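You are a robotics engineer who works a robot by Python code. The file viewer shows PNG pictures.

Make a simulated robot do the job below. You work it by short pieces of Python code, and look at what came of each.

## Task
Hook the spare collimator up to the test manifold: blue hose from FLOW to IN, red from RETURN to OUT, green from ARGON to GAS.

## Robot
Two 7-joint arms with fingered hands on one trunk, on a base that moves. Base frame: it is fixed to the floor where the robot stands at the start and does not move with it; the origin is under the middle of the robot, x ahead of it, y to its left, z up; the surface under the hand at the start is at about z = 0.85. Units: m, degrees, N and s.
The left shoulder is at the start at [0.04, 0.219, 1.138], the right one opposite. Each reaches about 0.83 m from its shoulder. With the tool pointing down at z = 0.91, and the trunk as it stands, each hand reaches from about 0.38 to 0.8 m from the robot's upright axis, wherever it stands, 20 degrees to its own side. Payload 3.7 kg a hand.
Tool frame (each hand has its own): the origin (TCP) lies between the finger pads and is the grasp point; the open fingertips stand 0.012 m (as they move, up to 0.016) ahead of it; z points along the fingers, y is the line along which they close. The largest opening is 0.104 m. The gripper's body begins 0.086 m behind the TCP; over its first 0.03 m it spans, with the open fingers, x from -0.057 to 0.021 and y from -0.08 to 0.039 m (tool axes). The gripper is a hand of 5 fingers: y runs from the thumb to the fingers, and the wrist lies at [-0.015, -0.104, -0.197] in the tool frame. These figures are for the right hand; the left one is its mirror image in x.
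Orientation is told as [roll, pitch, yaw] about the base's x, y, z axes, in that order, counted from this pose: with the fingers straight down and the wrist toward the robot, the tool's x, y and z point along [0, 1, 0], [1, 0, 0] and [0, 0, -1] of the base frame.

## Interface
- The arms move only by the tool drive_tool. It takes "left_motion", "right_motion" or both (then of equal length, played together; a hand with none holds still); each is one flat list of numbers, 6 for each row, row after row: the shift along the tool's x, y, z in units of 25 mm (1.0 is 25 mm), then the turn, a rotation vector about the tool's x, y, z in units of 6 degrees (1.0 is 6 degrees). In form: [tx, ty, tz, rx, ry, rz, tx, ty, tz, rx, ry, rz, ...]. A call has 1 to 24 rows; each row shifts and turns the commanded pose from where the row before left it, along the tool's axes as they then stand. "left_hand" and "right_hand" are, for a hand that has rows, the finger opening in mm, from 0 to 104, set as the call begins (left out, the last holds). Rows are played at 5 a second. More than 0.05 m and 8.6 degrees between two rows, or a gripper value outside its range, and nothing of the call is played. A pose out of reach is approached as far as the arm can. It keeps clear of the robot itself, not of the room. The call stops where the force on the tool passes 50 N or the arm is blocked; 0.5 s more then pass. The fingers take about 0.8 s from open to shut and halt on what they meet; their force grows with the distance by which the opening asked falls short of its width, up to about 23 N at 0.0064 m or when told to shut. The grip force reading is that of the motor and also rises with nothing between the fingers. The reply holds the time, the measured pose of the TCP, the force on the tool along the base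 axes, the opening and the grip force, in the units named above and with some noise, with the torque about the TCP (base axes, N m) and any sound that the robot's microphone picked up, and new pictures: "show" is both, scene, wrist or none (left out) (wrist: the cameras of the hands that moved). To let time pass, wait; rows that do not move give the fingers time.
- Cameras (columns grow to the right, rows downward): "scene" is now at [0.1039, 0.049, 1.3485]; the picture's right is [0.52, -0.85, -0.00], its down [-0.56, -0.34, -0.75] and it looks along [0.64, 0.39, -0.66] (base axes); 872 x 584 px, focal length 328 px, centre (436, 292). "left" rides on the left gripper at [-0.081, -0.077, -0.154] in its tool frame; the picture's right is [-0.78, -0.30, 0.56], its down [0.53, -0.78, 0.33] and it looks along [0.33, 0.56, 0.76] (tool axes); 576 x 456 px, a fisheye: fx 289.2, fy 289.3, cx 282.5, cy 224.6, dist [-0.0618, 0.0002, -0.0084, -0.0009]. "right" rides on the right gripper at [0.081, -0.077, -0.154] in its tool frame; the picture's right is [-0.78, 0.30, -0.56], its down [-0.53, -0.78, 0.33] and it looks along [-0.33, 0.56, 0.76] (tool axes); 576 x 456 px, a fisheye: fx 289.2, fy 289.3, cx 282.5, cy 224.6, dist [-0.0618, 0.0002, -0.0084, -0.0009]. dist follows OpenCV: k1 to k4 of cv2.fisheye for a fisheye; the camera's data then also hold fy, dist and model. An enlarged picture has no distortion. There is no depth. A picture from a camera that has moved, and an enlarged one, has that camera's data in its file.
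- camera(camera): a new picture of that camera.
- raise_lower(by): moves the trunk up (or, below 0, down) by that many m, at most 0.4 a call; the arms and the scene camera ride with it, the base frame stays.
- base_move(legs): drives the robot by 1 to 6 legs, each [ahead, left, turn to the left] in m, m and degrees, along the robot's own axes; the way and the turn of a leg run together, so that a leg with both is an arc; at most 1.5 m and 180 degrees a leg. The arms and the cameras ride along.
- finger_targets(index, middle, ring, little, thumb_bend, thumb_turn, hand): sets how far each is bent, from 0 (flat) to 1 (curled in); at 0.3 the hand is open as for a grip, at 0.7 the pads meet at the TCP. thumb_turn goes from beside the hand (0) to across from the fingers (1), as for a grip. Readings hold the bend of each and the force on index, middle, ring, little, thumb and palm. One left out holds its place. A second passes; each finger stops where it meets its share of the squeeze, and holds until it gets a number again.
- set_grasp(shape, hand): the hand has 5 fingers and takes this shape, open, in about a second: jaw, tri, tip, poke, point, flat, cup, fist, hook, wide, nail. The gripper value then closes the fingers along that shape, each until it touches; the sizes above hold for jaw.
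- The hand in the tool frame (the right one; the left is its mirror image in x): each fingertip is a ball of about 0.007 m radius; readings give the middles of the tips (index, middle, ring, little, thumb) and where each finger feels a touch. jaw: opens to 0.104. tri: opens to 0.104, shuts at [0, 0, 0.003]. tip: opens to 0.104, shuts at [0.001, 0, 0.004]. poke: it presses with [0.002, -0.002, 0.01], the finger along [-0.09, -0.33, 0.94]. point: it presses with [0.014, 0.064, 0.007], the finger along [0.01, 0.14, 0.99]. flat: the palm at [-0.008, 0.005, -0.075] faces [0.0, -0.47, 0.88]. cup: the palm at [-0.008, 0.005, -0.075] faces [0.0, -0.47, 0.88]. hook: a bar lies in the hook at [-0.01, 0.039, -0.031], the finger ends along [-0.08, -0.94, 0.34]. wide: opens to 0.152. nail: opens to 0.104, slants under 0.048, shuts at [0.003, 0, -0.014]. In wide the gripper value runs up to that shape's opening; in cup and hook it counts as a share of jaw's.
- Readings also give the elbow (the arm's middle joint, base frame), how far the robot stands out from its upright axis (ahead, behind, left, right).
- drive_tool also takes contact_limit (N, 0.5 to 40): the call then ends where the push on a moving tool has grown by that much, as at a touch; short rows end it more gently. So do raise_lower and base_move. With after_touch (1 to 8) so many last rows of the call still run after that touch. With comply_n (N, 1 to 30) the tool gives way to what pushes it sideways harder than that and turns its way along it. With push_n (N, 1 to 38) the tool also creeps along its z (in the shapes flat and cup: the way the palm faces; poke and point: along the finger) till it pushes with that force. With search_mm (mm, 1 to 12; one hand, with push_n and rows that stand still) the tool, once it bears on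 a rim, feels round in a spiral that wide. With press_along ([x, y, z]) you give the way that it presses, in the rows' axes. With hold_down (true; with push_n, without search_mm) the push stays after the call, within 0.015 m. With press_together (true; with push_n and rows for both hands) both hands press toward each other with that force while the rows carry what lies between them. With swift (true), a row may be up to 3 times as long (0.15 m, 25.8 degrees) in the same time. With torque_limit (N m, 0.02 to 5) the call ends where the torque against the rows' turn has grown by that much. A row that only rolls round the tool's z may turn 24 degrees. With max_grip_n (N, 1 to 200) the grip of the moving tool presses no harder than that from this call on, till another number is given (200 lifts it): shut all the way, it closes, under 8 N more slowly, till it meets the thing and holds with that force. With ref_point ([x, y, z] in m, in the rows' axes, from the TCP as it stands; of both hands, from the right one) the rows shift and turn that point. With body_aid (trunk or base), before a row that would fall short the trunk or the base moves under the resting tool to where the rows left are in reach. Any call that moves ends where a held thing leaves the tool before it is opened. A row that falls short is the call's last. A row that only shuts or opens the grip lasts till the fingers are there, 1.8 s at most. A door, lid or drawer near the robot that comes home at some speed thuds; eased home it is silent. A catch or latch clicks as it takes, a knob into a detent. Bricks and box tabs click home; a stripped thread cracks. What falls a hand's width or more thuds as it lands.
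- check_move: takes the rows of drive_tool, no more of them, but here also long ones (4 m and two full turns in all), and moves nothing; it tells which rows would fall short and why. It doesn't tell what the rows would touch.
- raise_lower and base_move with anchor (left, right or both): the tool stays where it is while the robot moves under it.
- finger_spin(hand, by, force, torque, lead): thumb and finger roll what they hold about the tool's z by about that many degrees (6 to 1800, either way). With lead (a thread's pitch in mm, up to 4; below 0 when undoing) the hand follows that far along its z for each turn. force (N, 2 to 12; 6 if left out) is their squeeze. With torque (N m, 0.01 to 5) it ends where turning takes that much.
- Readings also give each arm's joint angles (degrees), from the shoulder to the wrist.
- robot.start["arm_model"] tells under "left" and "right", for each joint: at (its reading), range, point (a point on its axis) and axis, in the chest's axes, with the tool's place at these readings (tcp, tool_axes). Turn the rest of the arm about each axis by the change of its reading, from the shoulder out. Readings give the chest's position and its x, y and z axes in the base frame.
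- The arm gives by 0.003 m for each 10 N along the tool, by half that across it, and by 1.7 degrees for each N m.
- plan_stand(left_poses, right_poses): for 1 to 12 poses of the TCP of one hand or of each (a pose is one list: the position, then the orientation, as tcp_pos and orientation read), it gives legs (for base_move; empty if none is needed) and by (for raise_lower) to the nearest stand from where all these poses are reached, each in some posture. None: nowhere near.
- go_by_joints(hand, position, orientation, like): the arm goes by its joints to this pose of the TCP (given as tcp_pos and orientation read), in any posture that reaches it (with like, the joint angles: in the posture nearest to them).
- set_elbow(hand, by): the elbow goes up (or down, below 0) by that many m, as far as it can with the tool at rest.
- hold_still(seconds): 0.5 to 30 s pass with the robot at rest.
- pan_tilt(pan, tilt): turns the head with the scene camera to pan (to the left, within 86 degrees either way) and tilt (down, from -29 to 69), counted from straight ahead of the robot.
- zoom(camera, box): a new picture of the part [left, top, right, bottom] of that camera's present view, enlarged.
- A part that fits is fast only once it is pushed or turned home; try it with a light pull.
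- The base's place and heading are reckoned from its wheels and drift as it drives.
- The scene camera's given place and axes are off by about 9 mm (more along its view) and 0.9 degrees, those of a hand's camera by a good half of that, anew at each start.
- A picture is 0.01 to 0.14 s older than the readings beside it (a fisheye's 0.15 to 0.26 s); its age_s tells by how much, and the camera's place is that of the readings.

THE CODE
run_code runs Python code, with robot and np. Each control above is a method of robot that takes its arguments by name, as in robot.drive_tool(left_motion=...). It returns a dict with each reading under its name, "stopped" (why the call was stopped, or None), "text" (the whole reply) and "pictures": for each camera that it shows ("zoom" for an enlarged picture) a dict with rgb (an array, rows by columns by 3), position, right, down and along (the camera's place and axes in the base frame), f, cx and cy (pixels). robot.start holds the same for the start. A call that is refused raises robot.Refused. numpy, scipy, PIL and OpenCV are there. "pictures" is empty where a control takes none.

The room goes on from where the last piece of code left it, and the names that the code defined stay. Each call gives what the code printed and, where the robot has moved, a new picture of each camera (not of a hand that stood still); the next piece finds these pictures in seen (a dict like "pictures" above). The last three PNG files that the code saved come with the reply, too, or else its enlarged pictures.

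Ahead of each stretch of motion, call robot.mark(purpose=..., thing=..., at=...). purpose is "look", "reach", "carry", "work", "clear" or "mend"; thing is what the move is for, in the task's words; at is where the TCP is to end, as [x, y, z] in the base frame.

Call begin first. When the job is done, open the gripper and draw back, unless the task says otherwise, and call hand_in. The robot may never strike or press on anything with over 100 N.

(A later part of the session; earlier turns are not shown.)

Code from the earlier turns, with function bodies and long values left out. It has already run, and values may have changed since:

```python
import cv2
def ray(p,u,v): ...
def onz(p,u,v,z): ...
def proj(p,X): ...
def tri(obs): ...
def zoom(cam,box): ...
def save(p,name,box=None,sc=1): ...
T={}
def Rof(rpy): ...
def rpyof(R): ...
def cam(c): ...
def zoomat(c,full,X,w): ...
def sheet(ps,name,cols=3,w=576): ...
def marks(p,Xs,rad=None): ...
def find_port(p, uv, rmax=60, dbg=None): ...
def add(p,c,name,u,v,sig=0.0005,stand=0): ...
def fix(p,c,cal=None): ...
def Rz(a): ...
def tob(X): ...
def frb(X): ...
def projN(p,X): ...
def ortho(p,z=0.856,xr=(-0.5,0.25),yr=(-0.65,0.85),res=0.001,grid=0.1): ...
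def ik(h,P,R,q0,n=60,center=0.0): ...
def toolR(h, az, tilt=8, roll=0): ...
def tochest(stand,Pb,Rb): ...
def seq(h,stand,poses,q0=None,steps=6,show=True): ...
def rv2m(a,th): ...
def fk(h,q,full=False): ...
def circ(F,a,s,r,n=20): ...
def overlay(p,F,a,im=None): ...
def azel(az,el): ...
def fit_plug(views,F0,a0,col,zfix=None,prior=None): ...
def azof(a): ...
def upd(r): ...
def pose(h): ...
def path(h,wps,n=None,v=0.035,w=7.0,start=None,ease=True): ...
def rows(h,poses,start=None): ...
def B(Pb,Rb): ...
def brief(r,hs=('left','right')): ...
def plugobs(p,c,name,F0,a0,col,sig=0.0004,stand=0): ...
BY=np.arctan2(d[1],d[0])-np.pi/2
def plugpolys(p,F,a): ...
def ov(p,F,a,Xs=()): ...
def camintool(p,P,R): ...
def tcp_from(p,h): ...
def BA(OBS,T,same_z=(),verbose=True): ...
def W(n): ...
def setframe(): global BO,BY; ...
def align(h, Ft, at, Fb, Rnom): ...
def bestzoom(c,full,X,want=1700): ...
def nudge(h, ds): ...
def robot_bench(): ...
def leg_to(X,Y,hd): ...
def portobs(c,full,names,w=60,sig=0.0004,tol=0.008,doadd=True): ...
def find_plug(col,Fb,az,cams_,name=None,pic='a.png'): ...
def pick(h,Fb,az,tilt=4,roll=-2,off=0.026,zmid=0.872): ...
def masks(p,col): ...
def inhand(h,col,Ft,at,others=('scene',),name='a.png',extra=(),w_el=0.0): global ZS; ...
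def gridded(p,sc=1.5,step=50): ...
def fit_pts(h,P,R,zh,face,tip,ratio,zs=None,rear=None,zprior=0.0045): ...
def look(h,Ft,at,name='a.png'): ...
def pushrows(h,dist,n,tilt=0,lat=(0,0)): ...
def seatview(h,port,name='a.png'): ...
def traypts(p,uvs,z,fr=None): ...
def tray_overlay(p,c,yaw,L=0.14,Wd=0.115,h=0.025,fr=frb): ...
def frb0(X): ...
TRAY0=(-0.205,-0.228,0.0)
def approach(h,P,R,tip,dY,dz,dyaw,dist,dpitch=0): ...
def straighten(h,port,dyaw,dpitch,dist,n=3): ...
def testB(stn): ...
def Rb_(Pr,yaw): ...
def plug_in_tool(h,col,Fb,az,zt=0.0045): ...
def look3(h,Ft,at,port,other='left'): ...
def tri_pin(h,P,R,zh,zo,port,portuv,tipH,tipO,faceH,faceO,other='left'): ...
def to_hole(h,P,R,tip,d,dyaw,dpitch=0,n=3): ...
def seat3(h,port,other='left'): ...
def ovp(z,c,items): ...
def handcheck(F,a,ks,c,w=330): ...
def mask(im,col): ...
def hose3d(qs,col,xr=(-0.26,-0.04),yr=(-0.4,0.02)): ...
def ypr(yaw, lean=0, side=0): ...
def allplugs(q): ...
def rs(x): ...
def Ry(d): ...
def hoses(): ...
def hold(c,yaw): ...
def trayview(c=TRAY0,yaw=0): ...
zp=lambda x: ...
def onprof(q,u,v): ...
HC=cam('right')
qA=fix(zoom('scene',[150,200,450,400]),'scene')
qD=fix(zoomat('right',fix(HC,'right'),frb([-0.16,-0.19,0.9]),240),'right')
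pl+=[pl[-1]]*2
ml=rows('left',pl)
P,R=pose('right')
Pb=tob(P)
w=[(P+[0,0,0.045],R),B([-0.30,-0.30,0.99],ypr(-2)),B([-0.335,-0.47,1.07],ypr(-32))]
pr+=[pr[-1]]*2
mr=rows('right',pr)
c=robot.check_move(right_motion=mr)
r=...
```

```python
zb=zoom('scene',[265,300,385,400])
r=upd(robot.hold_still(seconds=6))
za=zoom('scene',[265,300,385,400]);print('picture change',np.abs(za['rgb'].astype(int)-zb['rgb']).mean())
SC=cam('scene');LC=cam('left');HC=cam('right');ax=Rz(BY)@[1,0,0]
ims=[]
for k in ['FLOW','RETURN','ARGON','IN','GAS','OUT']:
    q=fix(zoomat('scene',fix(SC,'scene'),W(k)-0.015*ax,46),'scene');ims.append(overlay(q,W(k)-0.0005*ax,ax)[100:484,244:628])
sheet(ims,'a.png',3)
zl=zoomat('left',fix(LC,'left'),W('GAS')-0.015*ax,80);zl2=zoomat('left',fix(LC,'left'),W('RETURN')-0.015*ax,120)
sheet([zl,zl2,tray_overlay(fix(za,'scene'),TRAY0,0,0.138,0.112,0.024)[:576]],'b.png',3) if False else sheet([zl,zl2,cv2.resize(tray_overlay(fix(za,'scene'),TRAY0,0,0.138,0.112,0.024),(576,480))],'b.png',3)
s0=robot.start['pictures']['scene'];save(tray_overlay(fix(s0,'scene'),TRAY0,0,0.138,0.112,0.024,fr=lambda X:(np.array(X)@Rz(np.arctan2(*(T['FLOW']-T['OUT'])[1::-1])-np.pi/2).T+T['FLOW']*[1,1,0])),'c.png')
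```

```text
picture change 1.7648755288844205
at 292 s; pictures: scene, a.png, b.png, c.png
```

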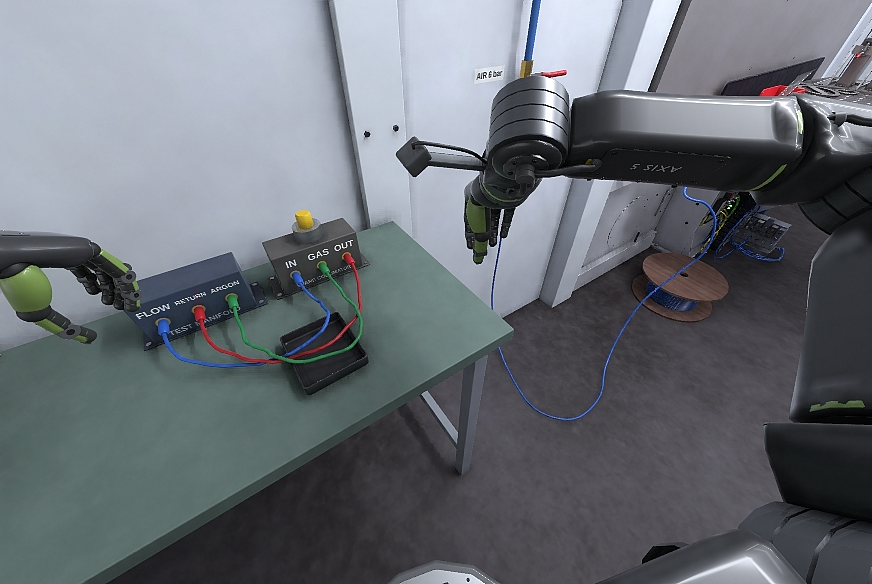

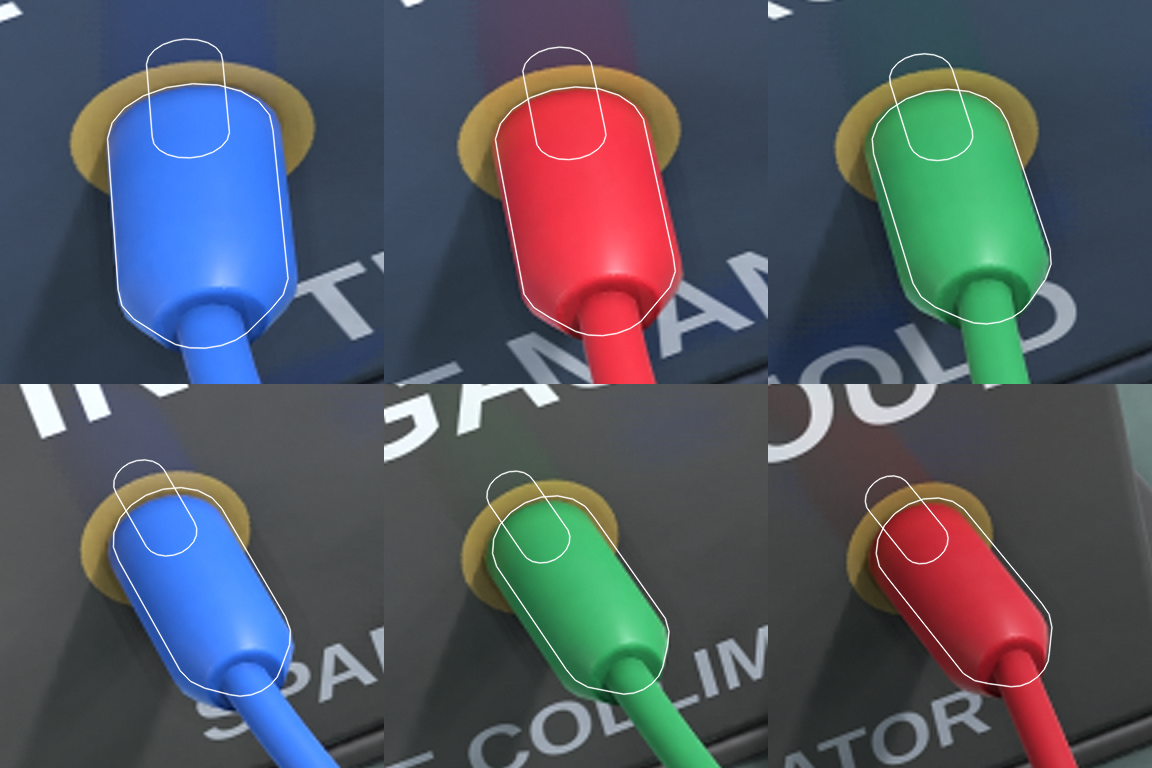

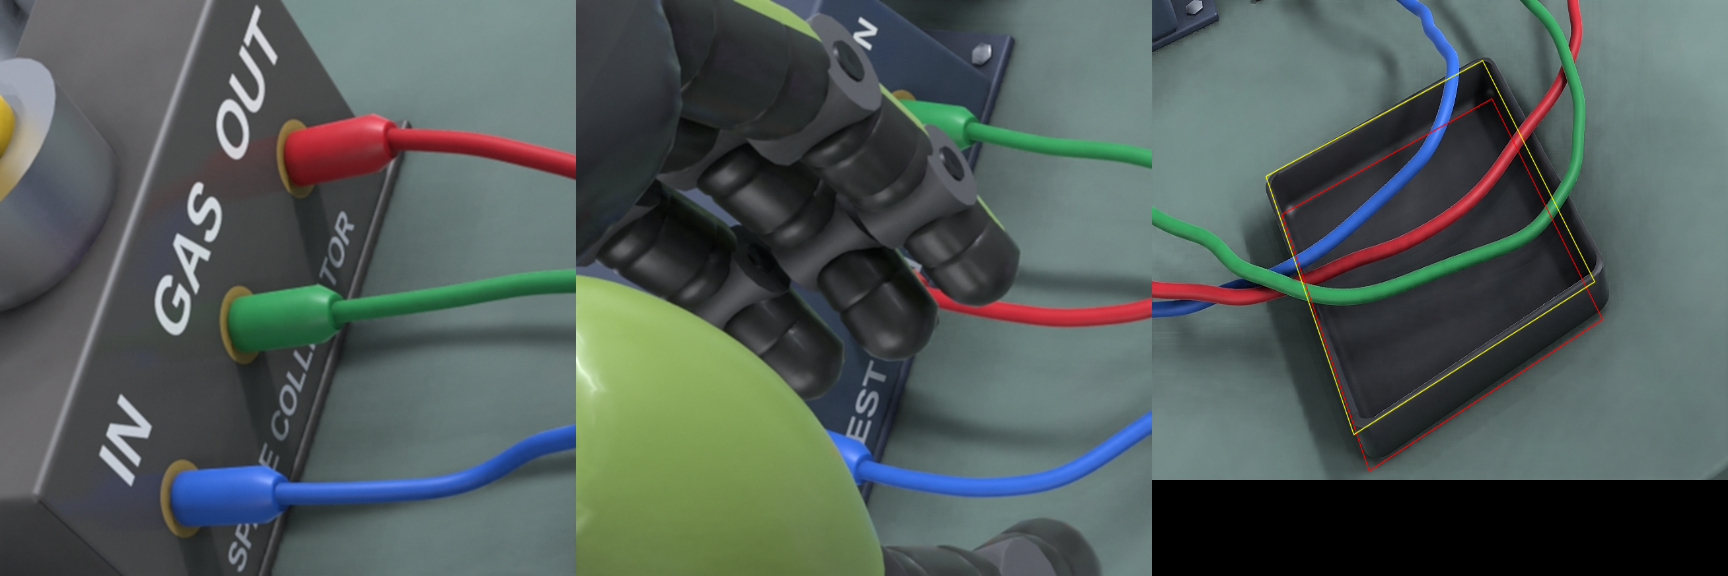

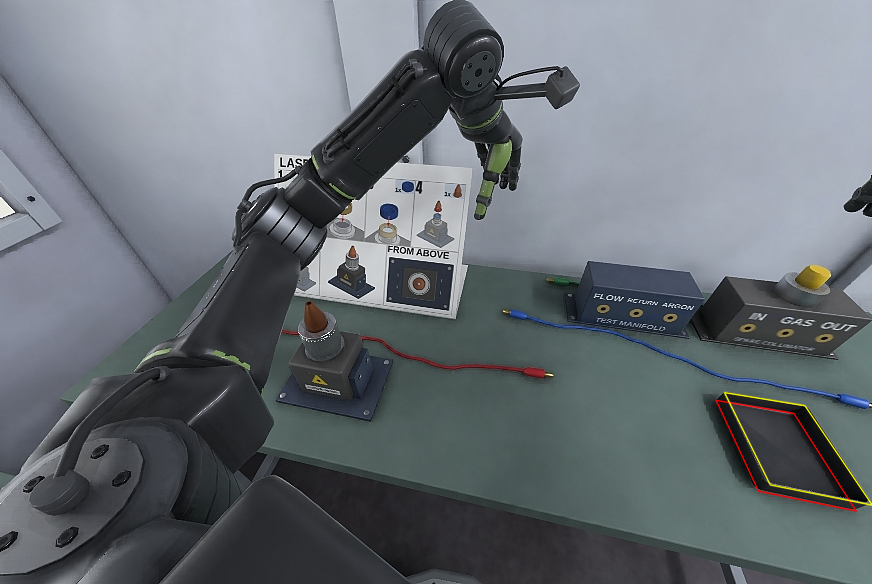

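Request:
hand_in()

```text
Handed in.
```

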